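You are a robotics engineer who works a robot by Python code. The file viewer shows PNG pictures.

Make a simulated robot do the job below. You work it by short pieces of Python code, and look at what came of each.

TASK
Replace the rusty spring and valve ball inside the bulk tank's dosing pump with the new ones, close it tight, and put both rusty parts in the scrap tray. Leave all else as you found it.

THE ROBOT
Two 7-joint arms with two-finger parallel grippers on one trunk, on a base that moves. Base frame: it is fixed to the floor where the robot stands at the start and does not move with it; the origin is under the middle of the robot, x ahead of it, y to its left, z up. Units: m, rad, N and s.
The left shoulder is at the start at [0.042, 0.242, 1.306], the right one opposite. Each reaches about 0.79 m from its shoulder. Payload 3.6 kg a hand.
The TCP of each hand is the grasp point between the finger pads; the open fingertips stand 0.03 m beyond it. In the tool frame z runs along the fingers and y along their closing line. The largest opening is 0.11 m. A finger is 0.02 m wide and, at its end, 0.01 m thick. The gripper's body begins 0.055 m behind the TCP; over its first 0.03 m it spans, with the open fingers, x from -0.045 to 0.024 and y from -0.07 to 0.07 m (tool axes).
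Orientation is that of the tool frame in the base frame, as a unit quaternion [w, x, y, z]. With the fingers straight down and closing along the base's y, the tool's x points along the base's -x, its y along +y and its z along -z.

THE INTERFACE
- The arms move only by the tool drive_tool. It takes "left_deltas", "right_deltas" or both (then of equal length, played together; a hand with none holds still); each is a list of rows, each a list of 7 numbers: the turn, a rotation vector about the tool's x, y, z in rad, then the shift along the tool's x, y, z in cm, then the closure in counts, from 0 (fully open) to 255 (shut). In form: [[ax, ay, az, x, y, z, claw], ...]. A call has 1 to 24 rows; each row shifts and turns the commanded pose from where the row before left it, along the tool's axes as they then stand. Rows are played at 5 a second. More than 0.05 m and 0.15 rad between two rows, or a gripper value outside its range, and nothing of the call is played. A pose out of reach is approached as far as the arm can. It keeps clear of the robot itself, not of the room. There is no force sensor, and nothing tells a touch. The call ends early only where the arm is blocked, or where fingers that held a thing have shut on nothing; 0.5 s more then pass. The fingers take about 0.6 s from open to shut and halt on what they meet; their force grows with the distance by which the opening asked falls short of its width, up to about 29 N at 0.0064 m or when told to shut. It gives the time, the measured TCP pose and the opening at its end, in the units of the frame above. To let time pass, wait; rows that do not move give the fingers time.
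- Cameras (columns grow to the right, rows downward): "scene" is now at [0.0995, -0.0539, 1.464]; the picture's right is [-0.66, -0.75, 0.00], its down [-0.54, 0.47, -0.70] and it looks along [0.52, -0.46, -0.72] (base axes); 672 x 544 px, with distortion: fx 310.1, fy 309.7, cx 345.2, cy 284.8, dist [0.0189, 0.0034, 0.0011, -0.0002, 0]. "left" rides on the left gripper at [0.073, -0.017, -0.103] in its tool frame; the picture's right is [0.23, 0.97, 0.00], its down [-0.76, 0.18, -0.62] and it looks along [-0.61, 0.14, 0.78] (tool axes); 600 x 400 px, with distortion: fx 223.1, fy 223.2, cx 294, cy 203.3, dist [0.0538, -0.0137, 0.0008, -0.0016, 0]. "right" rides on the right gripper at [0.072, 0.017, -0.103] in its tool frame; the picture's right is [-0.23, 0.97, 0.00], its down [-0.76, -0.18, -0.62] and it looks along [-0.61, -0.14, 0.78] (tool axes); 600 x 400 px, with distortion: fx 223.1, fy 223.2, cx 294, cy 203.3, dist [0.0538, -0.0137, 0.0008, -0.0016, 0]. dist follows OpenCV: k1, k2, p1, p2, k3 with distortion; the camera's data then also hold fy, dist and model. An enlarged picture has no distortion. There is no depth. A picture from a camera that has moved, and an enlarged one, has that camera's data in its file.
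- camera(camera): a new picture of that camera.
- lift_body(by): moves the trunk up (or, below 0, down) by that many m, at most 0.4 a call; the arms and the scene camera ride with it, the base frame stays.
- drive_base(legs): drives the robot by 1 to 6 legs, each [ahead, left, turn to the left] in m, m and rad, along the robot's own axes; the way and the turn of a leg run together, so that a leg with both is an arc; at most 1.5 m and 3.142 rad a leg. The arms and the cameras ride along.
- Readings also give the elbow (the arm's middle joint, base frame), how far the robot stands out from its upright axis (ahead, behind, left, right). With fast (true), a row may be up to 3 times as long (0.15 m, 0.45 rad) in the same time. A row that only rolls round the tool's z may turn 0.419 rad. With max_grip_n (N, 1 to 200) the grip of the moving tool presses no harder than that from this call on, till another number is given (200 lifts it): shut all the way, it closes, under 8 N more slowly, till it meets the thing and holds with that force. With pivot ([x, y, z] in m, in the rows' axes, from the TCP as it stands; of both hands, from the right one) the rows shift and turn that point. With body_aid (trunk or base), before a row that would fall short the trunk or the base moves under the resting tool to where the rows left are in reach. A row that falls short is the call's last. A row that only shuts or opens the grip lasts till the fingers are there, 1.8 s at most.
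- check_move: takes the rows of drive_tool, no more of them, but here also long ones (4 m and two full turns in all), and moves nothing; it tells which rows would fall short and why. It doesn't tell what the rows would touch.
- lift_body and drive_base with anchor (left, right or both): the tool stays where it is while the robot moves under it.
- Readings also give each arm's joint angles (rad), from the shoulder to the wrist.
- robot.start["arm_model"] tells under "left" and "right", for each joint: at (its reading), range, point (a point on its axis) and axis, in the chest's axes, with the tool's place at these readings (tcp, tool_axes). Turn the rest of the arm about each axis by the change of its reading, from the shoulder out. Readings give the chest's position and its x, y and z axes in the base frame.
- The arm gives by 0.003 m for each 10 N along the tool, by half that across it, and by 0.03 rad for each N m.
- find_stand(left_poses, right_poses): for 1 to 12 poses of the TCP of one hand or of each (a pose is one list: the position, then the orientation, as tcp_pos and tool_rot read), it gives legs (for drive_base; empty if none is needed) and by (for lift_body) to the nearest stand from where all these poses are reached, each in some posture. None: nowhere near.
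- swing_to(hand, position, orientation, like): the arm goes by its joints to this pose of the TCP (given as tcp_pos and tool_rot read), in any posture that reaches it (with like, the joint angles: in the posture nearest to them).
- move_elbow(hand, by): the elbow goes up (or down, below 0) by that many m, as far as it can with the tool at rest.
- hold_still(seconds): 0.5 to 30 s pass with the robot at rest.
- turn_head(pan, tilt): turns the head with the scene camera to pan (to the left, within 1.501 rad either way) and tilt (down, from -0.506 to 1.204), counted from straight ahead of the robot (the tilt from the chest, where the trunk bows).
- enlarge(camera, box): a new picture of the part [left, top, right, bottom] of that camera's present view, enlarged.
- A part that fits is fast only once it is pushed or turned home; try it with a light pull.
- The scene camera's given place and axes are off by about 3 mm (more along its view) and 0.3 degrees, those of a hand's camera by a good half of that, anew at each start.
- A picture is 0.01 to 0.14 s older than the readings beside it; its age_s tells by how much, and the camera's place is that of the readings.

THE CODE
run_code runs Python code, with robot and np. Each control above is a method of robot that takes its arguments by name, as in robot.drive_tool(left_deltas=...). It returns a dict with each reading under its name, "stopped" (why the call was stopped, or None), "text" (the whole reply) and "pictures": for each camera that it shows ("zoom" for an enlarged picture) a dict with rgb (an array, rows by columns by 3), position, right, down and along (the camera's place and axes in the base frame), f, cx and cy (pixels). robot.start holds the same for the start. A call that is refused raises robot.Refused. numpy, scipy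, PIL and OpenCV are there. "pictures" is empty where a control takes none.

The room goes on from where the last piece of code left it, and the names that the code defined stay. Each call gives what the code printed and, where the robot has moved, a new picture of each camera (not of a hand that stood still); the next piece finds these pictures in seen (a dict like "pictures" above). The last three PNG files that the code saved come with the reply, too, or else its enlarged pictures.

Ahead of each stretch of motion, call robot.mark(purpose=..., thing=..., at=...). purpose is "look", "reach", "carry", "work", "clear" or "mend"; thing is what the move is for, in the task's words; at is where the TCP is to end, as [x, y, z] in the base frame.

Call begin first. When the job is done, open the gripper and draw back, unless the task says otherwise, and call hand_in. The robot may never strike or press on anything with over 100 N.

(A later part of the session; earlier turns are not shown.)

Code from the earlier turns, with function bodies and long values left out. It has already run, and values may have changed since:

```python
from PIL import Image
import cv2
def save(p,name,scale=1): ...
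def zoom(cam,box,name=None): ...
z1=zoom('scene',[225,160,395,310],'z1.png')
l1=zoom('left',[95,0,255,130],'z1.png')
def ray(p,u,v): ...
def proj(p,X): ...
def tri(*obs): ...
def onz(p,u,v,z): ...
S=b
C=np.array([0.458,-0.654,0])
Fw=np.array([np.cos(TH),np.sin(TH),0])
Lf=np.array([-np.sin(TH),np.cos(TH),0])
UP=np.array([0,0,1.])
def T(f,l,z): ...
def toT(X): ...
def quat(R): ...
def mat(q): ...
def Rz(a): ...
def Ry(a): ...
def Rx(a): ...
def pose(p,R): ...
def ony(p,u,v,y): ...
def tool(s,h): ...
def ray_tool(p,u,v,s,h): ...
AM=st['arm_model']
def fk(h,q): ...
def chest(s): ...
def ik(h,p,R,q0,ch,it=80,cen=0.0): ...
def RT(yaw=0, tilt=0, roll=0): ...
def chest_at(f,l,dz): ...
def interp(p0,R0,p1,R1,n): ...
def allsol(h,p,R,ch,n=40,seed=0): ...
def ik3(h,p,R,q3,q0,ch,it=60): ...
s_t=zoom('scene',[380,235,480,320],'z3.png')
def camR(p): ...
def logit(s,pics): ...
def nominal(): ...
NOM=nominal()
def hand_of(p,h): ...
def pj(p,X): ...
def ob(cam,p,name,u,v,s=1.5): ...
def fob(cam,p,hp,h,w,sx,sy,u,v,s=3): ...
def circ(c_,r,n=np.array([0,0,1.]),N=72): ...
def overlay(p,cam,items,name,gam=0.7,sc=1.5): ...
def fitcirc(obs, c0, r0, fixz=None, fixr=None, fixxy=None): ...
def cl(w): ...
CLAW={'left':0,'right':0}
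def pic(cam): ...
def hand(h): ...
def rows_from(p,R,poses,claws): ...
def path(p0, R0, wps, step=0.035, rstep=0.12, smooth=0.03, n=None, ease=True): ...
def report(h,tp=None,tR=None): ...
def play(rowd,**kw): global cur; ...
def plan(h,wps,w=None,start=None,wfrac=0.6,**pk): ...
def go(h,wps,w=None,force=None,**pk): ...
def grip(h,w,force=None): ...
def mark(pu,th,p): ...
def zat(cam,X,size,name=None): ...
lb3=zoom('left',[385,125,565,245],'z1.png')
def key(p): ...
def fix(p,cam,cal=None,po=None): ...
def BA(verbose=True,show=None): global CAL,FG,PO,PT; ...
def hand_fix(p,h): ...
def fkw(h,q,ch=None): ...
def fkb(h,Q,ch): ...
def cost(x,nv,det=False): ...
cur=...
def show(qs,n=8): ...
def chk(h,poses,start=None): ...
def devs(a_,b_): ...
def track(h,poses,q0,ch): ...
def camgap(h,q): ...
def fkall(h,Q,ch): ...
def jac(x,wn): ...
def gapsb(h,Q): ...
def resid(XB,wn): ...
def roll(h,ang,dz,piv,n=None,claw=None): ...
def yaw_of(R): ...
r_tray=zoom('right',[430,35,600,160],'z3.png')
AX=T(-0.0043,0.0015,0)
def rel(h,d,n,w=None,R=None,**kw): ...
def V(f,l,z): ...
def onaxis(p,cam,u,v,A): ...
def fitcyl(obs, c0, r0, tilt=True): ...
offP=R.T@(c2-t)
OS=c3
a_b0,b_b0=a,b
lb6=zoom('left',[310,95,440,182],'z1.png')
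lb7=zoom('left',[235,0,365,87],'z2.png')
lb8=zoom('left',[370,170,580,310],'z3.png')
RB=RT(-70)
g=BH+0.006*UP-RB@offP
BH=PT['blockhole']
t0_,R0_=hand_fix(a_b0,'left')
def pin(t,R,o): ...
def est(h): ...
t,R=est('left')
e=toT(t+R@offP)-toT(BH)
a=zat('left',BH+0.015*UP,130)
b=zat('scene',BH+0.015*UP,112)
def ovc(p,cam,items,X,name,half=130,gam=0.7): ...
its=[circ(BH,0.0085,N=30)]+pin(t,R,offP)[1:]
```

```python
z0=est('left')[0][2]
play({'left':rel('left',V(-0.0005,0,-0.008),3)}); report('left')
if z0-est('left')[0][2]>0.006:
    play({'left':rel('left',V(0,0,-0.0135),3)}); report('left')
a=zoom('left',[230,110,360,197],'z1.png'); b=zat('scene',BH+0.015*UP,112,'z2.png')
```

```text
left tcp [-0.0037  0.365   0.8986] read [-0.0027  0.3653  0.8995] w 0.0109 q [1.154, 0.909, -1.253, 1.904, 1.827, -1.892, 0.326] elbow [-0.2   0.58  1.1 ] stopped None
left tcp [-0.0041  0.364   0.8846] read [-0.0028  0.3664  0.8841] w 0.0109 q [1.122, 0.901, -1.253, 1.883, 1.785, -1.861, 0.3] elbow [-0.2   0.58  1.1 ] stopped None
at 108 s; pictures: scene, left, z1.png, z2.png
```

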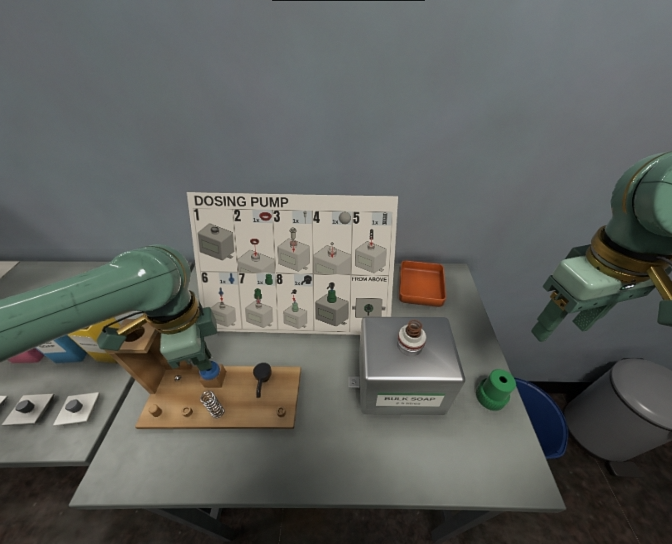

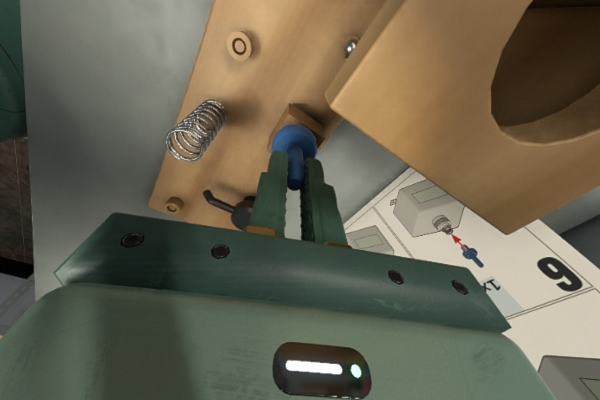

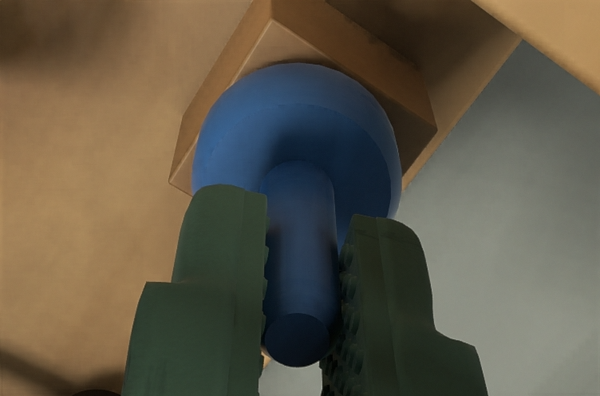

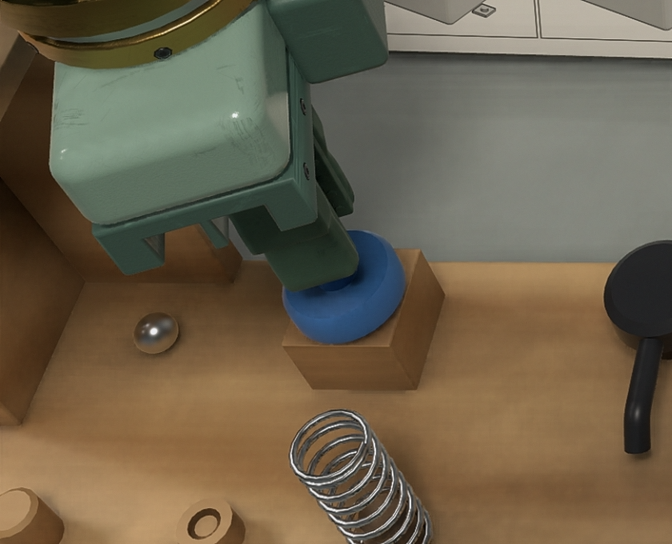

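```python
tPb,RPb=est('left')
def boxpts(lo,hi,s=0.008):
    ax=[np.linspace(l,h,max(2,int(np.ceil((h-l)/s))+1)) for l,h in zip(lo,hi)]
    G=np.stack(np.meshgrid(*ax,indexing='ij'),-1).reshape(-1,3)
    return G[(np.isclose(G,lo)|np.isclose(G,hi)).any(1)]
def handmodel(h,w):
    P_={}
    f=np.r_[boxpts([-.01,w/2,.008],[.01,w/2+.01,.0295],.004),boxpts([-.011,w/2,-.055],[.011,w/2+.017,.008])]
    P_['finger']=np.r_[f,f*[1,-1,1]]
    P_['rail']=boxpts([-.024,-.07,-.075],[.024,.07,-.055]); P_['body']=boxpts([-.03,-.07,-.112],[.03,.07,-.075])
    P_['motor']=boxpts([-.05,-.022,-.105],[-.024,.022,-.055])
    P_['cam']=NOM[h][0]+boxpts([-.023,-.023,-.028],[.023,.023,.003])@NOM[h][1].T
    P_['flange']=np.concatenate([circ([0,0,z],0.047,N=24) for z in (-.115,-.135,-.155)]+[boxpts([.04,-.025,-.15],[.09,.025,-.12])])
    return P_
BOX={'table':([-.205,-.226,.75],[.355,1.5,.78]),'board':([-.089,.2,.78],[.028,.482,.79]),'lwall':([-.032,.472,.79],[.028,.482,.94]),'bwall':([.018,.422,.79],[.028,.482,.94]),'plate':([-.0324,.422,.936],[.028,.482,.9445]),'block':([-.0195,.349,.79],[.0145,.383,.836]),'tank':([-.069,-.074,.78],[.061,.077,.913]),'wall':([.355,-2,0],[.5,2,2]),'bins':([-.06,.55,.78],[.12,.85,.88])}
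CYL={'stem':(-.0035,.366,.006,.877),'spring':(-.068,.341,.0105,.858),'peg1':(-.067,.45,.0075,.811),'ring1':(-.067,.396,.008,.801),'head':(.002,.271,.018,.823),'collar':(-.031,-.168,.028,.851),'neck':(-.0043,.0015,.023,.944),'rim':(-.0043,.0015,.015,.956)}
TRC=np.array([0.2655,-0.082]); TRA=np.radians(-8.5)
def sdbox(X,lo,hi):
    q=np.maximum(np.array(lo)-X,X-np.array(hi)); return np.linalg.norm(np.maximum(q,0),axis=1)+np.minimum(q.max(1),0)
def envd(X):
    D={k:sdbox(X,*b_) for k,b_ in BOX.items()}
    for k,(f,l,r_,z) in CYL.items():
        q=np.c_[np.linalg.norm(X[:,:2]-[f,l],axis=1)-r_,X[:,2]-z]; D[k]=np.linalg.norm(np.maximum(q,0),axis=1)+np.minimum(q.max(1),0)
    Y=(X-np.r_[TRC,0])@Rz(TRA); D['tray']=np.maximum(sdbox(Y,[-.065,-.056,.78],[.065,.056,.808]),-sdbox(Y,[-.061,-.052,.783],[.061,.052,1.]))
    s=np.array([np.sin(0.56),0,np.cos(0.56)]); n=np.array([s[2],0,-s[0]]); Y=X-[0.105,0,0.78]
    D['sheet']=sdbox(np.c_[Y@n,Y[:,1],Y@s],[-.004,.003,0],[.02,.42,.32])
    return D
def clear(h,poses,w,q0=None,extra=None,thr=0.03,skip=()):
    M=handmodel(h,w)
    if extra is not None: M['load']=extra
    ch=chest(cur); Q,E=track(h,poses,cur[h+'_joint angles'] if q0 is None else q0,ch); out={}; B_=np.array([Fw,Lf,UP])
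    for i,(p,R) in enumerate(poses):
        _,_,pts_=fkw(h,Q[i],ch); parts={k:(p+X@R.T,0) for k,X in M.items()}
        parts['wrist']=((p-0.19*R[:,2])[None],0.058); parts['forearm']=(pts_[5]+np.linspace(0,1,15)[:,None]*(pts_[3]-pts_[5]),0.05)
        for k,(X,r_) in parts.items():
            for n,d in envd((X-C)@B_.T).items():
                m=d.min()-r_
                if m<thr and n not in skip and m<out.get((k,n),(1,))[0]: out[(k,n)]=(round(float(m),4),i)
    rg_=np.array(AM[h]['range'])
    print(len(poses),'rows; ik err',round(E.max(),4),'joint margin',np.round(np.minimum(Q-rg_[:,0],rg_[:,1]-Q).min(0),2),'gap',np.round(gapsb(h,Q).min(0),3),'q end',np.round(Q[-1],2)); print('  ',sorted(out.items(),key=lambda a:a[1][0]))
    return Q[-1]
BALL=PT['ball'].copy(); RBall=RT(4,47); offB=np.array([0.006,0,0.025]); gB=BALL-RBall@offB; print(toT(gB))
wB=gB-0.085*RBall[:,2]
wpsL=[(tPb+0.075*UP,RB),(T(-0.10,0.39,0.96),RT(-20,25)),(wB,RBall)]
qe=clear('left',path(tPb,RB,wpsL),0.026)
qe=clear('left',path(wB,RBall,[(gB,RBall)],step=0.01),0.026,qe)
```

```text
[-0.0181  0.4359  0.8183]
16 rows; ik err 0.0186 joint margin [1.69 1.09 1.22 0.   0.88 0.89 1.01] gap [0.061 0.109 0.107] q end [ 0.61  1.38 -1.34  2.41  0.21 -1.26  1.99]
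   [(('finger', 'stem'), (0.0068, 0)), (('finger', 'plate'), (0.019, 6)), (('rail', 'plate'), (0.0223, 0)), (('rail', 'bwall'), (0.025, 0)), (('finger', 'lwall'), (0.0264, 15))]
10 rows; ik err 0.0001 joint margin [1.76 1.2  1.22 0.12 2.65 1.61 1.01] gap [0.109 0.109 0.111] q end [ 0.66  1.19 -1.35  2.09  0.19 -1.1   1.89]
   [(('finger', 'board'), (0.0009, 9)), (('finger', 'lwall'), (0.0053, 9)), (('finger', 'bwall'), (0.0066, 9)), (('rail', 'spring'), (0.0107, 9)), (('finger', 'table'), (0.0109, 9)), (('body', 'spring'), (0.0124, 9)), (('rail', 'lwall'), (0.0126, 9)), (('motor', 'lwall'), (0.0146, 9)), (('finger', 'peg1'), (0.0219, 5)), (('finger', 'block'), (0.0226, 8)), (('body', 'lwall'), (0.0231, 9)), (('motor', 'plate'), (0.0257, 7)), (('rail', 'peg1'), (0.0273, 9)), (('rail', 'stem'), (0.0275, 9)), (('cam', 'table'), (0.0287, 9))]
at 108 s; pictures: none, as the robot has not moved
```

```python
wB=gB-0.03*RBall[:,2]
wpsL=[(tPb+0.05*UP,RB),(T(-0.075,0.385,0.925),RT(-50,10)),(T(-0.09,0.42,0.885),RT(-5,35)),(gB-0.065*RBall[:,2],RBall),(wB,RBall)]
ps=path(tPb,RB,wpsL,smooth=0.02)
qe=clear('left',ps,0.026); print(chk('left',ps))
```

```text
17 rows; ik err 0.0003 joint margin [1.69 1.14 1.31 0.07 0.94 0.91 1.09] gap [0.063 0.11  0.107] q end [ 0.55  1.25 -1.24  2.21  0.21 -1.16  1.89]
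   [(('finger', 'stem'), (0.0068, 0)), (('finger', 'lwall'), (0.0068, 16)), (('rail', 'spring'), (0.0177, 16)), (('finger', 'plate'), (0.0179, 3)), (('finger', 'board'), (0.0214, 16)), (('rail', 'plate'), (0.0219, 0)), (('finger', 'peg1'), (0.022, 16)), (('motor', 'lwall'), (0.0224, 16)), (('finger', 'block'), (0.0235, 16)), (('rail', 'bwall'), (0.0245, 0)), (('motor', 'plate'), (0.0257, 16)), (('finger', 'bwall'), (0.0286, 16))]
every row is in reach
at 108 s; pictures: scene
```

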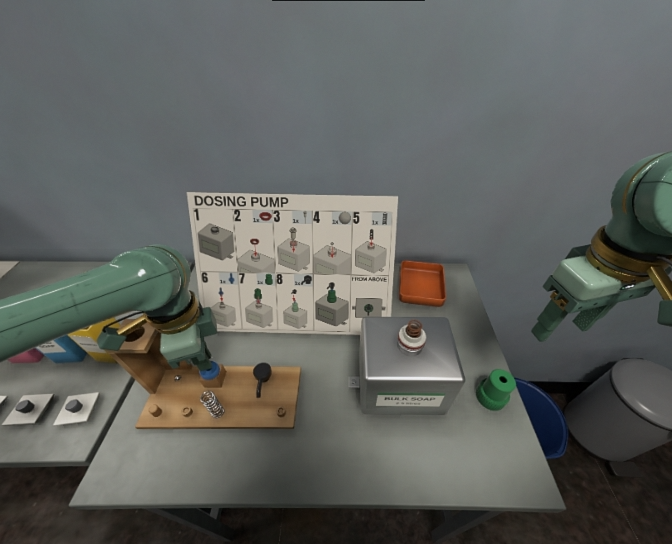

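```python
wB=gB-0.04*RBall[:,2]-0.002*Lf
wpsL[-1]=(wB,RBall); wpsL[-2]=(gB-0.065*RBall[:,2]-0.002*Lf,RBall)
mark('clear','pump piston',tPb+0.05*UP)
grip('left',0.026)
mark('reach','new valve ball',gB)
go('left',wpsL,smooth=0.02,step=0.025)
a=zat('left',BALL,150,'z1.png'); b=zat('scene',BALL+0.02*UP,130,'z2.png')
```

```text
left tcp [-0.0036  0.3639  0.8842] read [-0.0024  0.3663  0.8837] w 0.026 q [1.122, 0.899, -1.253, 1.88, 1.784, -1.861, 0.298] elbow [-0.2   0.58  1.1 ] stopped None
left tcp [-0.0487  0.4321  0.8449] read [-0.0484  0.4323  0.8451] w 0.026 q [0.531, 1.272, -1.23, 2.255, 0.204, -1.176, 1.901] elbow [-0.33  0.64  1.1 ] stopped None
   err mm [-1.5  0.2 -0.7] rot [ 0.0006 -0.0005 -0.0051] chest z 1.2094
at 112 s; pictures: scene, left, z1.png, z2.png
```

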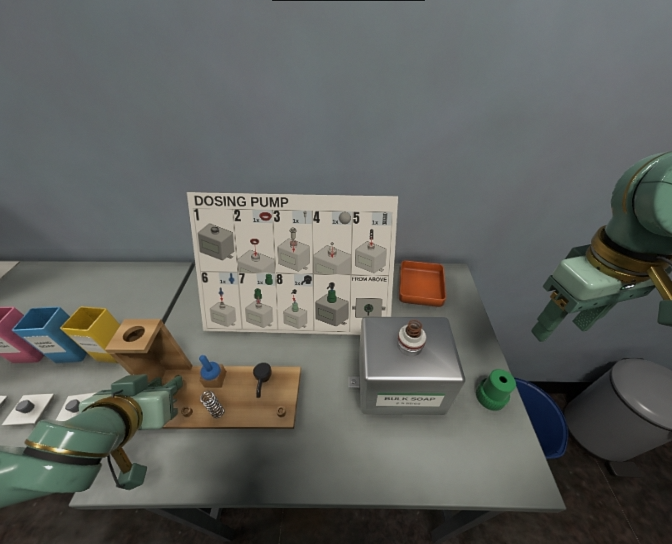

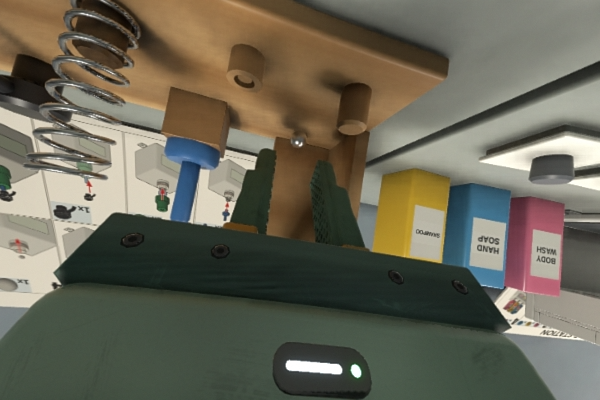

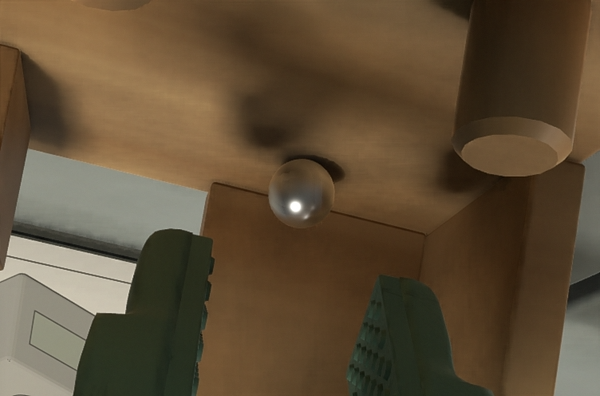

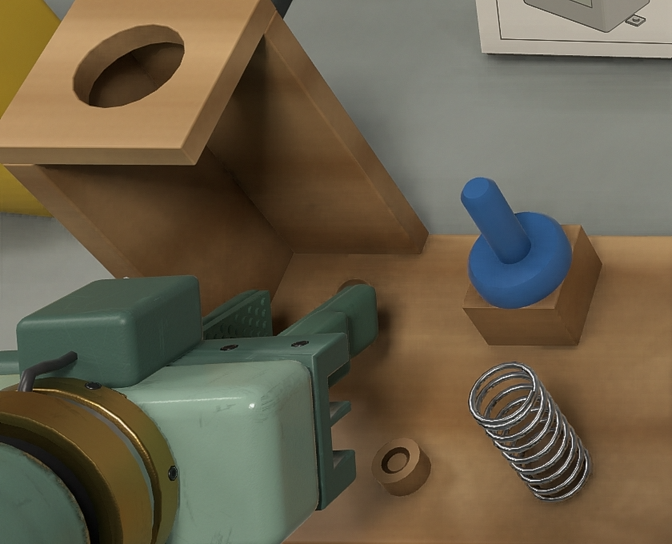

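```python
a_ba0=a; l_spr=zoom('left',[0,0,240,200],'z3.png')
ob('left',a,'ball',301.5,193); ob('left',a,'wallbackR',213,183); ob('left',a,'wallcorner',426,235)
BA(show=['ball','wallbackR','wallcorner']); BALL=PT['ball'].copy()
t,R=hand_fix(a,'left'); d=R.T@(BALL-t); print(d, 'dia',66/a['f']*np.linalg.norm(BALL-a['position'])*(ray(a,301.5,193)[1]@a['along']))
d=d-offB-[0,0,0.006]
play({'left':[[0,0,0]+[float(x) for x in 100*d*f]+[CLAW['left']] for f in (0.2,0.3,0.3,0.2)]}); report('left')
a=zoom('left',[240,110,360,190],'z1.png'); b=zat('scene',BALL+0.02*UP,130,'z2.png')
t,R=est('left'); print(R.T@(BALL-t))
```

```text
scene [ 0.0014  0.0019  0.0006  0.0004  0.0014 -0.    ]
left [ 0.0002 -0.0001 -0.0001  0.0016 -0.0004 -0.0005]
right [-0.0008 -0.0002  0.0001  0.0002  0.0001  0.0004]
finger [0.0097 0.0007 0.0288] pose rms [0.0002 0.0002 0.0001 0.0002 0.0003 0.0001]
ball [-0.0037  0.4372  0.796 ]
wallbackR [0.0176 0.4217 0.7903]
wallcorner [0.0174 0.4714 0.7902]
[(('left', 'peg1top'), [1.6, 0.2]), (('scene', 'springtop'), [1.4, 0.4])]
[0.0051 0.0023 0.0665] dia 0.013015287175616433
left tcp [-0.0221  0.4363  0.8208] read [-0.0221  0.4376  0.8215] w 0.026 q [0.552, 1.201, -1.227, 2.119, 0.194, -1.096, 1.845] elbow [-0.32  0.63  1.08] stopped None
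[ 0.0059 -0.001   0.0306]
at 113 s; pictures: scene, left, z3.png, z1.png, z2.png
```

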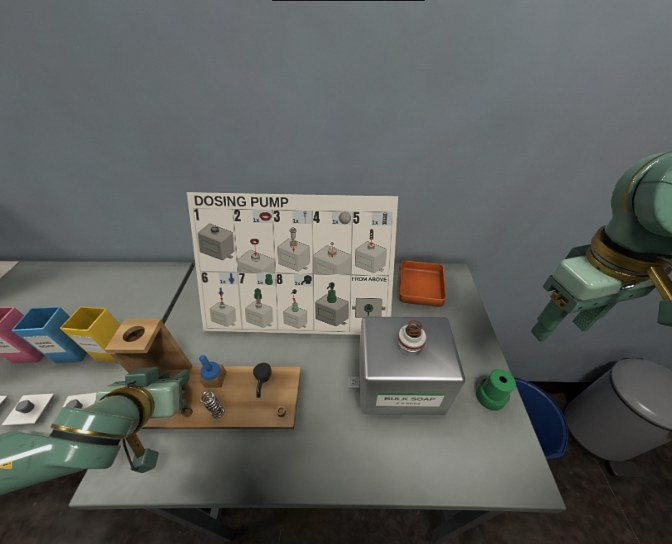

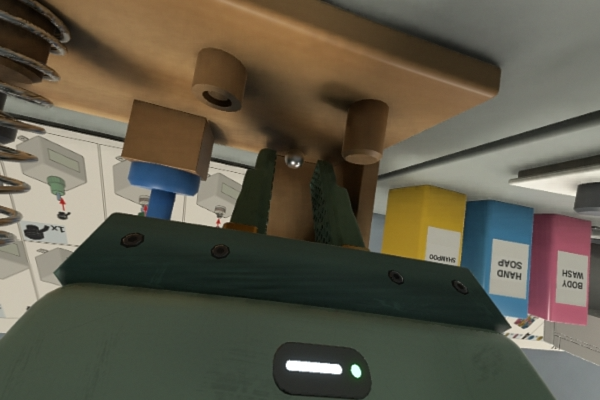

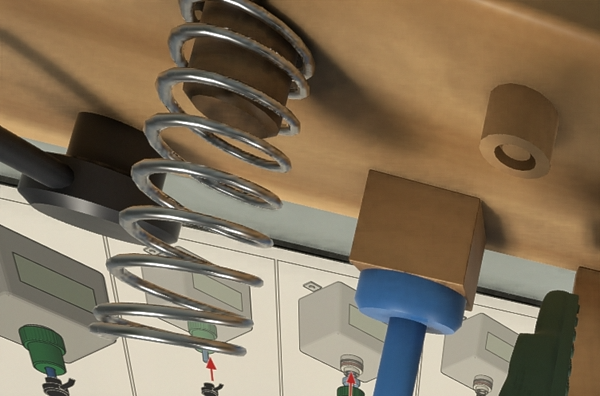

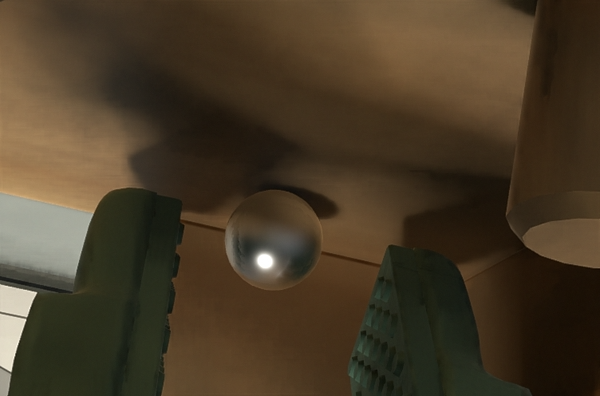

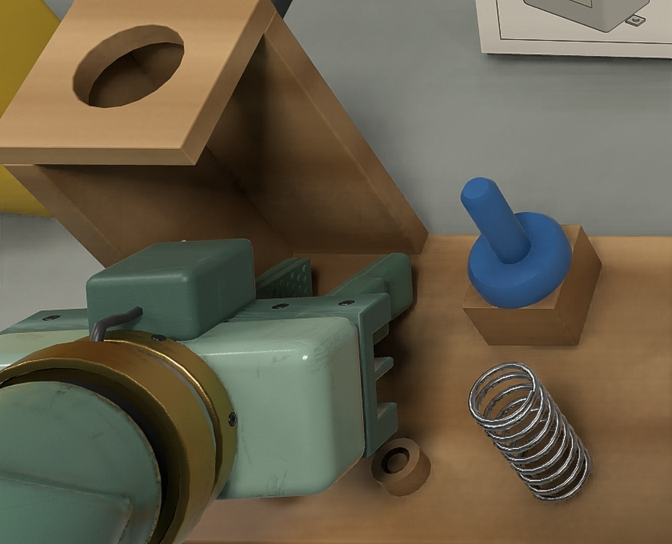

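```python
def ball_tool(p,u,v,diam_px):
    t,R=hand_of(p,'left'); o,d=ray(fix(p,'left',po={}),u,v); dist=0.013*p['f']/diam_px/(d@p['along']); return R.T@(o+d*dist-t)
print(ball_tool(a,273.5,240,98))
play({'left':[[0,0,0,0,-0.03,0.29,CLAW['left']]]*2}); report('left')
t,R=est('left'); print(R.T@(BALL-t))
a=zoom('left',[240,110,360,190],'z1.png')
```

```text
[ 0.0058 -0.0008  0.0309]
left tcp [-0.0171  0.4375  0.8191] read [-0.0166  0.4369  0.8186] w 0.026 q [0.557, 1.189, -1.227, 2.098, 0.194, -1.084, 1.838] elbow [-0.31  0.63  1.08] stopped None
[ 0.0078 -0.0008  0.0252]
at 114 s; pictures: scene, left, z1.png
```

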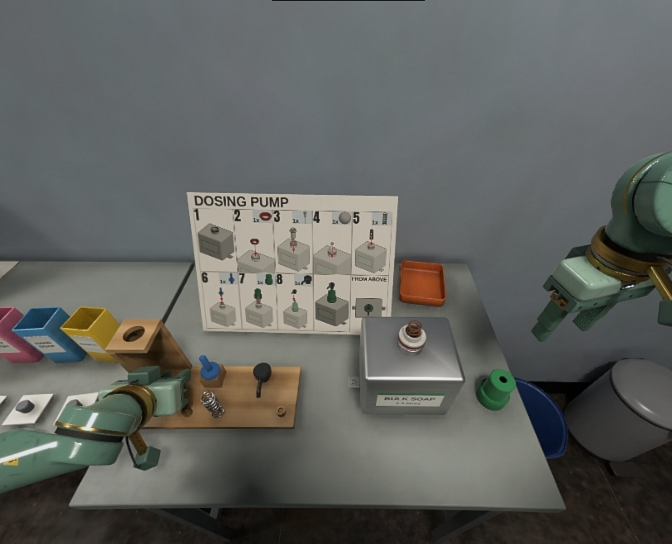

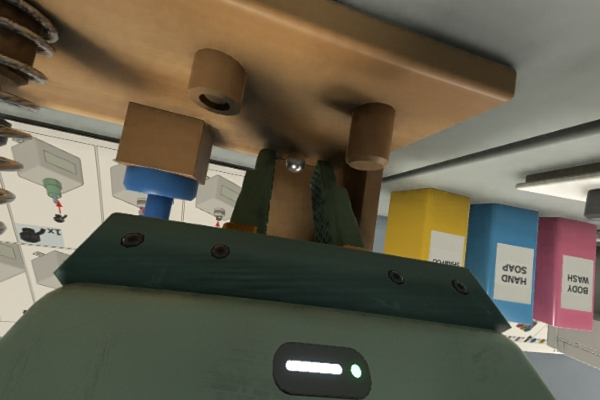

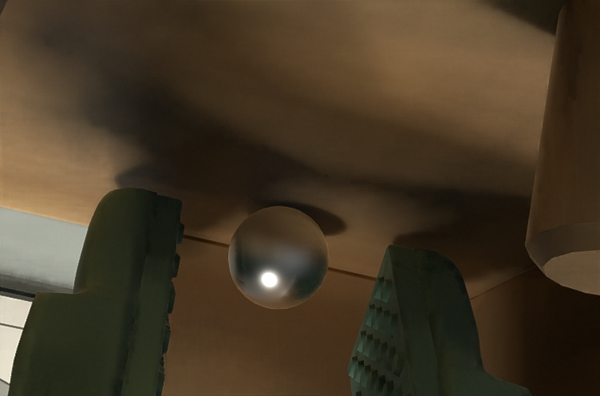

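```python
print(ball_tool(a,278.5,257,100.5))
play({'left':[[0,0,0,0.13,0,0.03,cl(0.021)],[0,0,0,0,0,0,255]]},max_grip_n=12); report('left')
t,R=est('left'); print(R.T@(BALL-t))
a=zoom('left',[240,110,360,190],'z1.png')
```

```text
[ 0.006  -0.0002  0.0263]
left tcp [-0.0184  0.4366  0.8167] read [-0.0182  0.4375  0.8176] w 0.0117 q [0.553, 1.189, -1.225, 2.093, 0.188, -1.077, 1.838] elbow [-0.31  0.63  1.08] stopped None
[ 0.0056 -0.0007  0.025 ]
at 115 s; pictures: scene, left, z1.png
```

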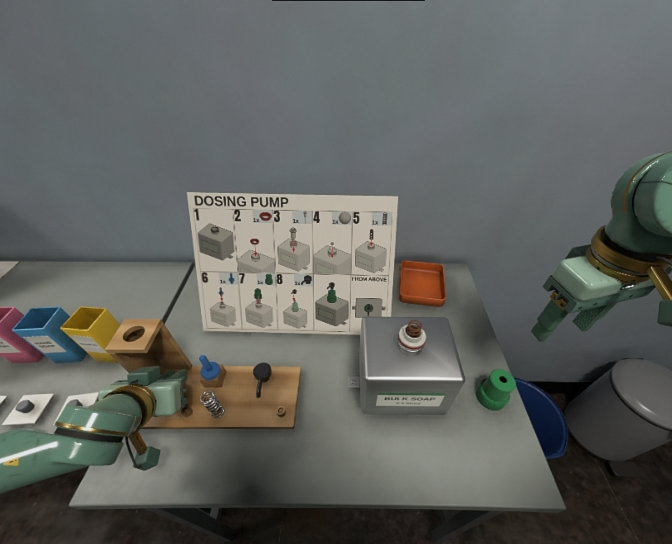

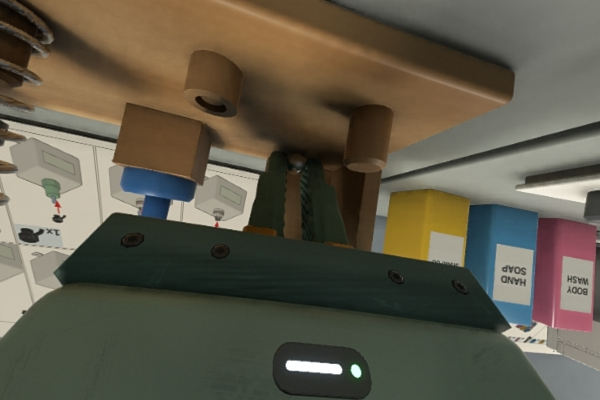

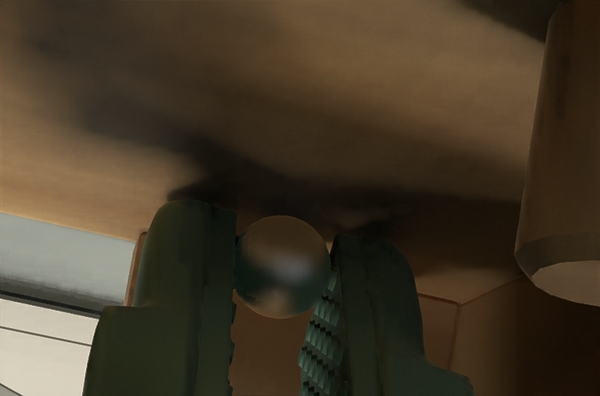

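```python
a_ball=a; offB=ball_tool(a,282,266,101); print(offB)
t,R=hand('left')
RW=RT(-70,40); gW=T(-0.035,0.20,0.99)
wpsL=[(t-0.05*R[:,2]+0.008*UP,R),(T(-0.078,0.40,0.925),RT(-15,38)),(T(-0.05,0.31,0.97),RT(-45,38)),(gW,RW)]
ps=path(t,R,wpsL,smooth=0.02,step=0.028)
qe=clear('left',ps,0.012); txt=chk('left',ps); print(txt)
```

```text
[0.0055 0.0004 0.0249]
15 rows; ik err 0.0007 joint margin [1.68 1.11 1.34 0.02 1.29 1.65 1.12] gap [0.101 0.11  0.111] q end [ 1.14  0.88 -1.18  2.23  1.57 -1.21  0.36]
   [(('finger', 'board'), (0.0093, 0)), (('rail', 'spring'), (0.0119, 0)), (('finger', 'lwall'), (0.0121, 0)), (('motor', 'lwall'), (0.0146, 0)), (('finger', 'bwall'), (0.0157, 0)), (('finger', 'table'), (0.0193, 0)), (('body', 'spring'), (0.0205, 0)), (('rail', 'lwall'), (0.0214, 0)), (('finger', 'peg1'), (0.0222, 0)), (('motor', 'plate'), (0.0231, 1)), (('finger', 'plate'), (0.0267, 5))]
every row is in reach
at 115 s; pictures: scene
```

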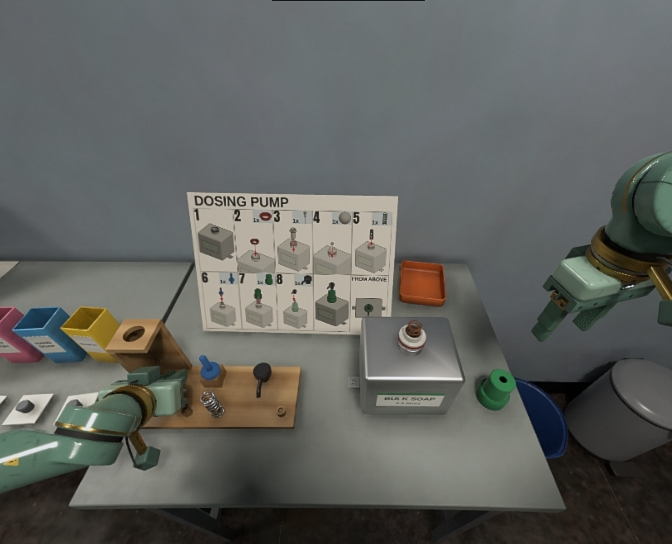

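```python
wpsL=[(t-0.05*R[:,2]+0.008*UP,RT(2,43)),(T(-0.08,0.395,0.92),RT(-15,30)),(T(-0.045,0.31,0.97),RT(-45,32)),(gW,RW)]
ps=path(t,R,wpsL,smooth=0.02,step=0.028); qe=clear('left',ps,0.012)
mark('carry','new valve ball',gW)
go('left',wpsL,smooth=0.02,step=0.028)
al=zoom('left',[240,110,360,190],'z3.png')
RS=RT(25,0); g=np.r_[OS[:2],0.9895]
mark('reach','rusty spring',g)
go('right',[(T(-0.008,-0.05,1.035),RS),(g+0.035*UP,RS),(g,RS)],w=0.042,smooth=0.025)
a=zat('right',OS,130,'z1.png'); b=zat('scene',OS,112,'z2.png')
```

```text
15 rows; ik err 0.0003 joint margin [1.71 1.17 1.34 0.05 1.29 1.58 1.18] gap [0.099 0.11  0.111] q end [ 1.1   0.87 -1.14  2.23  1.57 -1.24  0.36]
   [(('finger', 'board'), (0.0092, 0)), (('finger', 'lwall'), (0.0122, 0)), (('rail', 'spring'), (0.0122, 0)), (('motor', 'lwall'), (0.0143, 0)), (('finger', 'bwall'), (0.0161, 0)), (('finger', 'table'), (0.0192, 0)), (('rail', 'lwall'), (0.0203, 0)), (('motor', 'plate'), (0.0204, 1)), (('body', 'spring'), (0.0212, 0)), (('finger', 'peg1'), (0.0226, 0))]
left tcp [-0.0312  0.1967  0.9896] read [-0.0312  0.1992  0.9904] w 0.0117 q [1.11, 0.871, -1.143, 2.229, 1.58, -1.243, 0.37] elbow [-0.19  0.57  1.09] stopped None
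   err mm [ 3.8 -3.3 -0.4] rot [-0.002   0.0035  0.0047] chest z 1.2067
right tcp [-0.0041  0.0019  0.991 ] read [-0.0045  0.0021  0.991 ] w 0.0419 q [1.85, 0.536, -1.831, 1.887, 2.128, -1.62, 1.379] elbow [-0.1  -0.27  1.24] stopped None
   err mm [-0.2  1.1  1.5] rot [ 0.0018  0.0052 -0.0036] chest z 1.2074
at 121 s; pictures: scene, right, left, z3.png, z1.png, z2.png
```

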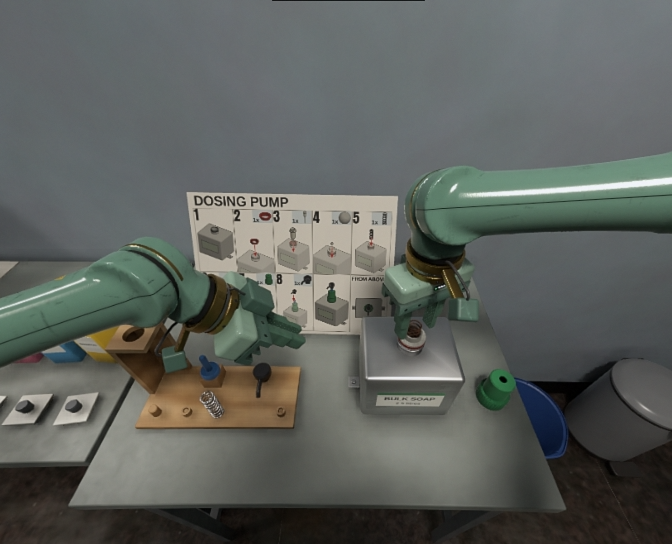

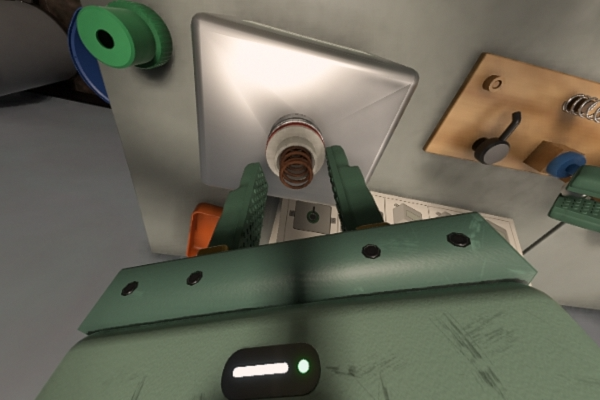

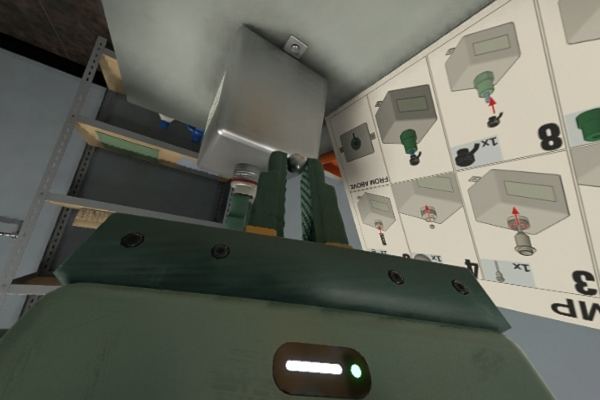

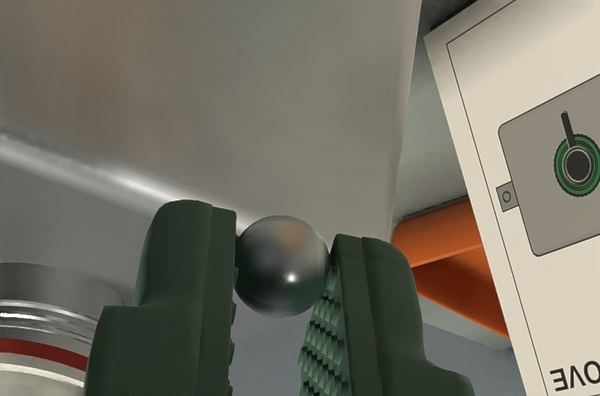

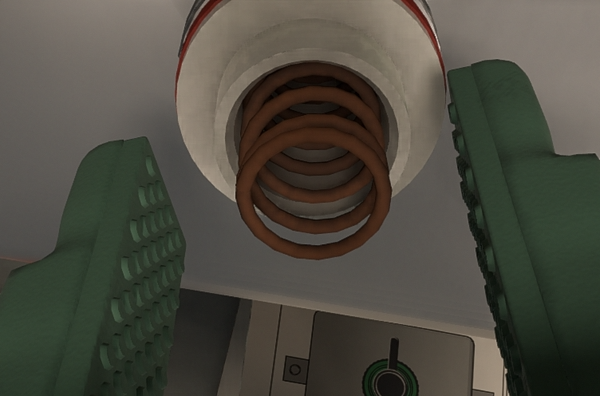

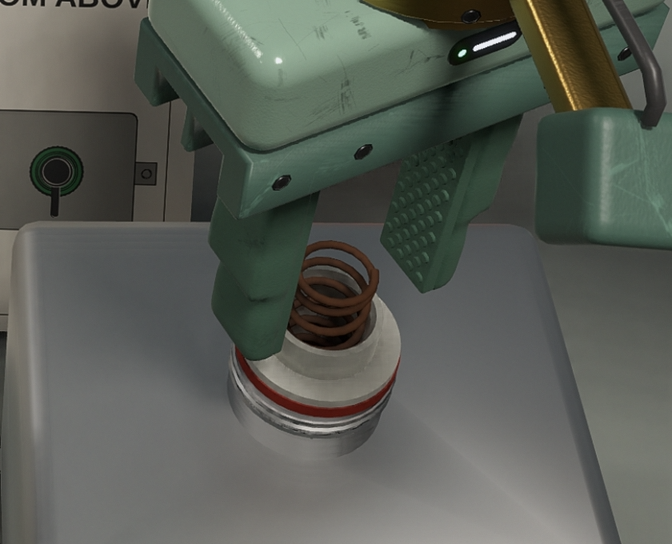

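```python
a_s0,b_s0=a,b
l_n0=zoom('left',[200,150,300,217])
play({'right':rel('right',V(0,-0.0005,-0.0025),1,w=0.032)+[[0,0,0,0,0,0,255]]},max_grip_n=9); report('right')
tS,RS_=est('right'); a0=zoom('right',[230,100,360,187],'z3.png')
mark('carry','rusty spring',T(0.245,-0.085,0.842))
play({'right':rel('right',V(0,0,0.075),6)}); report('right')
a=zoom('right',[230,100,360,187],'z1.png'); b=zat('scene',AX+0.99*UP,112,'z2.png')
```

```text
right tcp [-0.0031  0.0009  0.9878] read [-0.0031  0.0017  0.9884] w 0.0214 q [1.843, 0.539, -1.831, 1.887, 2.115, -1.616, 1.37] elbow [-0.1  -0.27  1.24] stopped None
right tcp [-0.003  -0.0003  1.0627] read [-0.0025 -0.0001  1.0618] w 0.0214 q [2.009, 0.546, -1.796, 1.88, 2.334, -1.721, 1.379] elbow [-0.11 -0.27  1.28] stopped None
at 124 s; pictures: scene, right, z3.png, z1.png, z2.png
```

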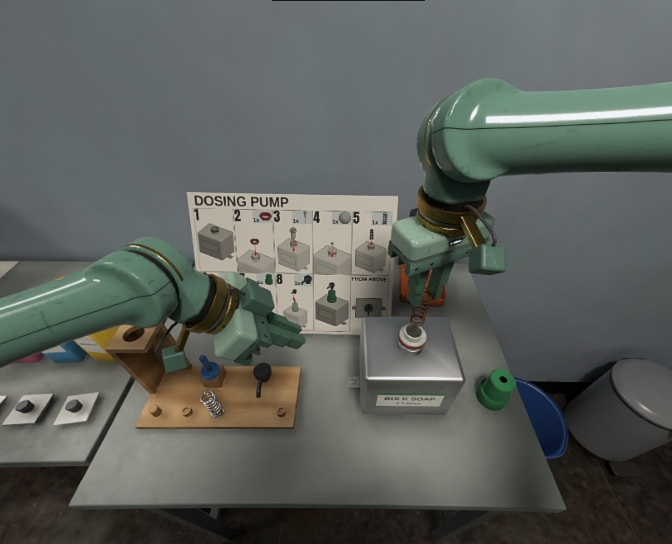

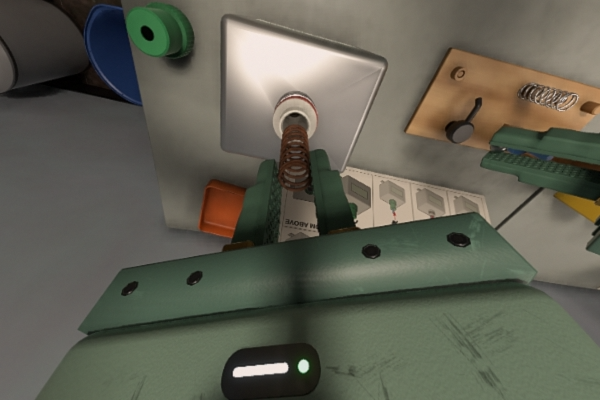

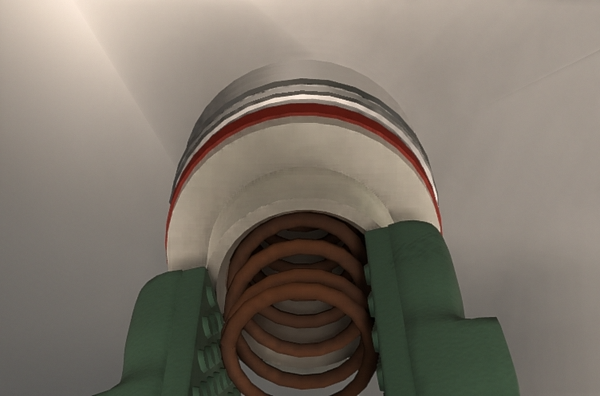

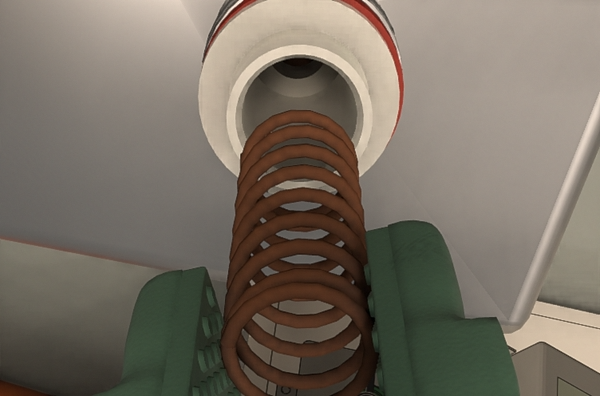

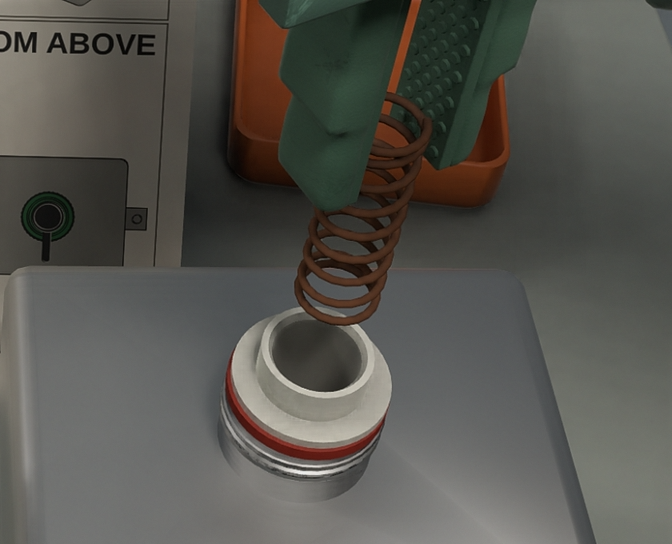

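```python
a_s1,b_s1=a,b
r_bore=zoom('right',[245,85,345,152],'z1.png'); l_n1=zoom('left',[200,150,300,217],'z2.png')
RIMOBS=[('right',a,[(226,110),(240,70),(268,50),(300,44),(340,57),(364,82),(373,115)]),('scene',b,[(260,345),(272,317),(300,306),(368,338),(374,360),(358,388),(322,398),(280,382)])]
c2,r2,e=fitcirc(RIMOBS,AX+0.956*UP,0.015); print('rim',toT(c2),r2,e); RIM=c2
c3,r3,e=fitcirc([('right',a,[(238,110),(250,77),(298,55),(345,76),(362,115)]),('scene',b,[(269,347),(280,322),(365,358),(352,382),(320,390),(284,376)])],AX+0.956*UP,0.012); print('rim in',toT(c3),r3,e)
c3,r3,e=fitcirc([('scene',b,[(295,285),(305,312),(342,326),(370,316),(381,297)])],AX+0.98*UP,0.0105,fixxy=est('right')[0]); print('spring foot',toT(c3),r3,e)
sc=pic('scene'); sh=zoom('scene',[365,180,465,335],'z3.png')
t,R=hand('right')
SPR=np.concatenate([circ([0,0,z],0.011,N=12) for z in np.linspace(0.016,0.083,6)])
RTr=RT(24,54); foot=T(0.305,-0.058,0.7955); gT=foot-RTr[:,2]*0.083; print(toT(gT))
wpsR=[(T(0.10,-0.075,1.05),RT(24,20)),(gT+V(-0.015,-0.01,0.10),RT(24,48)),(gT+0.015*UP,RTr)]
ps=path(t,R,wpsR+[(gT,RTr)]); qe=clear('right',ps,0.04,extra=SPR,thr=0.04); print(chk('right',ps))
```

```text
rim [-0.0019  0.0005  0.9534] 0.015258713946207014 0.0001830454899815468
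rim in [-0.0021  0.0006  0.9538] 0.012886358838110366 0.0001884574263855429
spring foot [-0.0028 -0.0002  0.9804] 0.01093436915854216 0.00022696878498277418
[ 0.2437 -0.0853  0.8443]
13 rows; ik err 0.0008 joint margin [0.97 0.96 0.78 0.64 0.59 1.16 1.66] gap [0.106 0.111 0.109] q end [ 1.2   0.56 -1.52  1.09  0.87 -0.33  0.66]
   [(('load', 'tray'), (0.0036, 12)), (('load', 'table'), (0.0066, 12)), (('finger', 'tray'), (0.0206, 12)), (('load', 'rim'), (0.0217, 0)), (('load', 'neck'), (0.0337, 0)), (('rail', 'sheet'), (0.0367, 12)), (('wrist', 'tank'), (0.0373, 12)), (('cam', 'table'), (0.0383, 12)), (('cam', 'tank'), (0.0388, 10)), (('finger', 'table'), (0.0389, 12))]
every row is in reach
at 124 s; pictures: scene, z1.png, z2.png, z3.png
```

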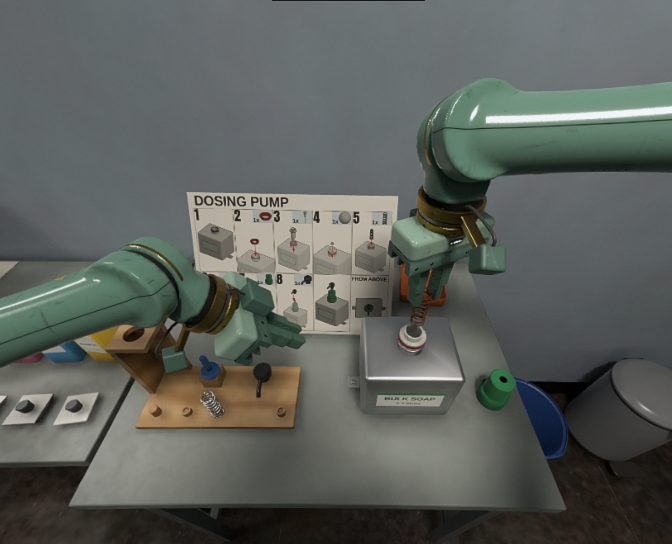

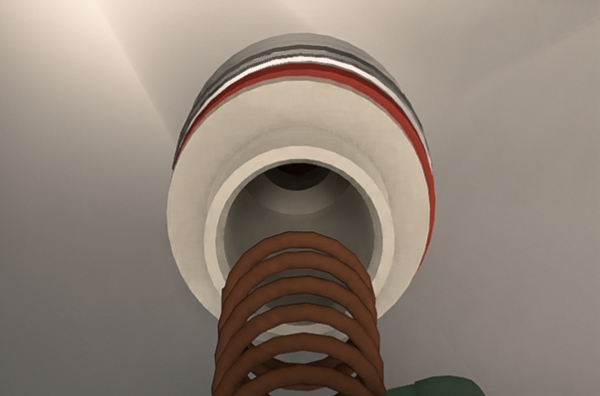

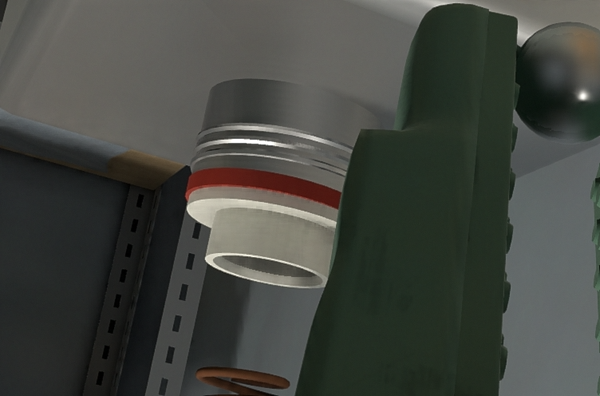

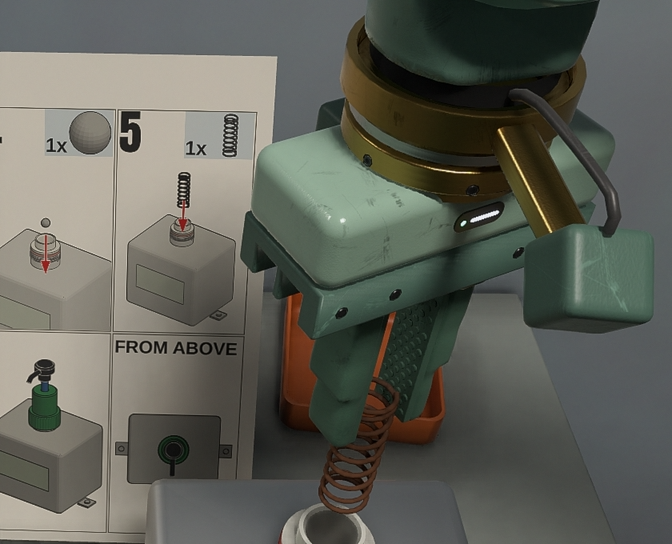

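```python
X,e=tri((fix(z1,'scene'),563,32),(fix(sh,'scene'),277,56)); print('sheet TR',toT(X),e); sTR=toT(X)
sBR=toT(onz(fix(al,'left'),424,35,0.781)); print('sheet BR',sBR)
print('tray FR',toT(tri((fix(r_tray,'right'),156,362),(fix(s_t,'scene'),432,410))[0]),'FL',toT(tri((fix(r_tray,'right'),248,80),(fix(s_t,'scene'),148,380))[0]),'BR',toT(tri((fix(r_tray,'right'),472,321),(fix(s_t,'scene'),416,191))[0]))
if min(sTR[1],sBR[1])>-0.012:
    go('right',wpsR)
a=zat('right',foot,250,'z1.png'); b=zat('scene',foot,130,'z2.png')
```

```text
sheet TR [0.2533 0.008  1.046 ] [0.0006, 0.0006]
sheet BR [0.1089 0.0055 0.781 ]
tray FR [ 0.1969 -0.1271  0.8052] FL [ 0.2109 -0.0223  0.8061] BR [ 0.3253 -0.1498  0.7996]
right tcp [ 0.2421 -0.0874  0.8599] read [ 0.2444 -0.0877  0.8599] w 0.0214 q [1.213, 0.583, -1.499, 1.14, 0.904, -0.379, 0.646] elbow [-0.13 -0.28  1.08] stopped None
   err mm [-1.6 -2.   0.6] rot [-0.0032  0.005   0.0006] chest z 1.2074
at 127 s; pictures: scene, right, z1.png, z2.png
```

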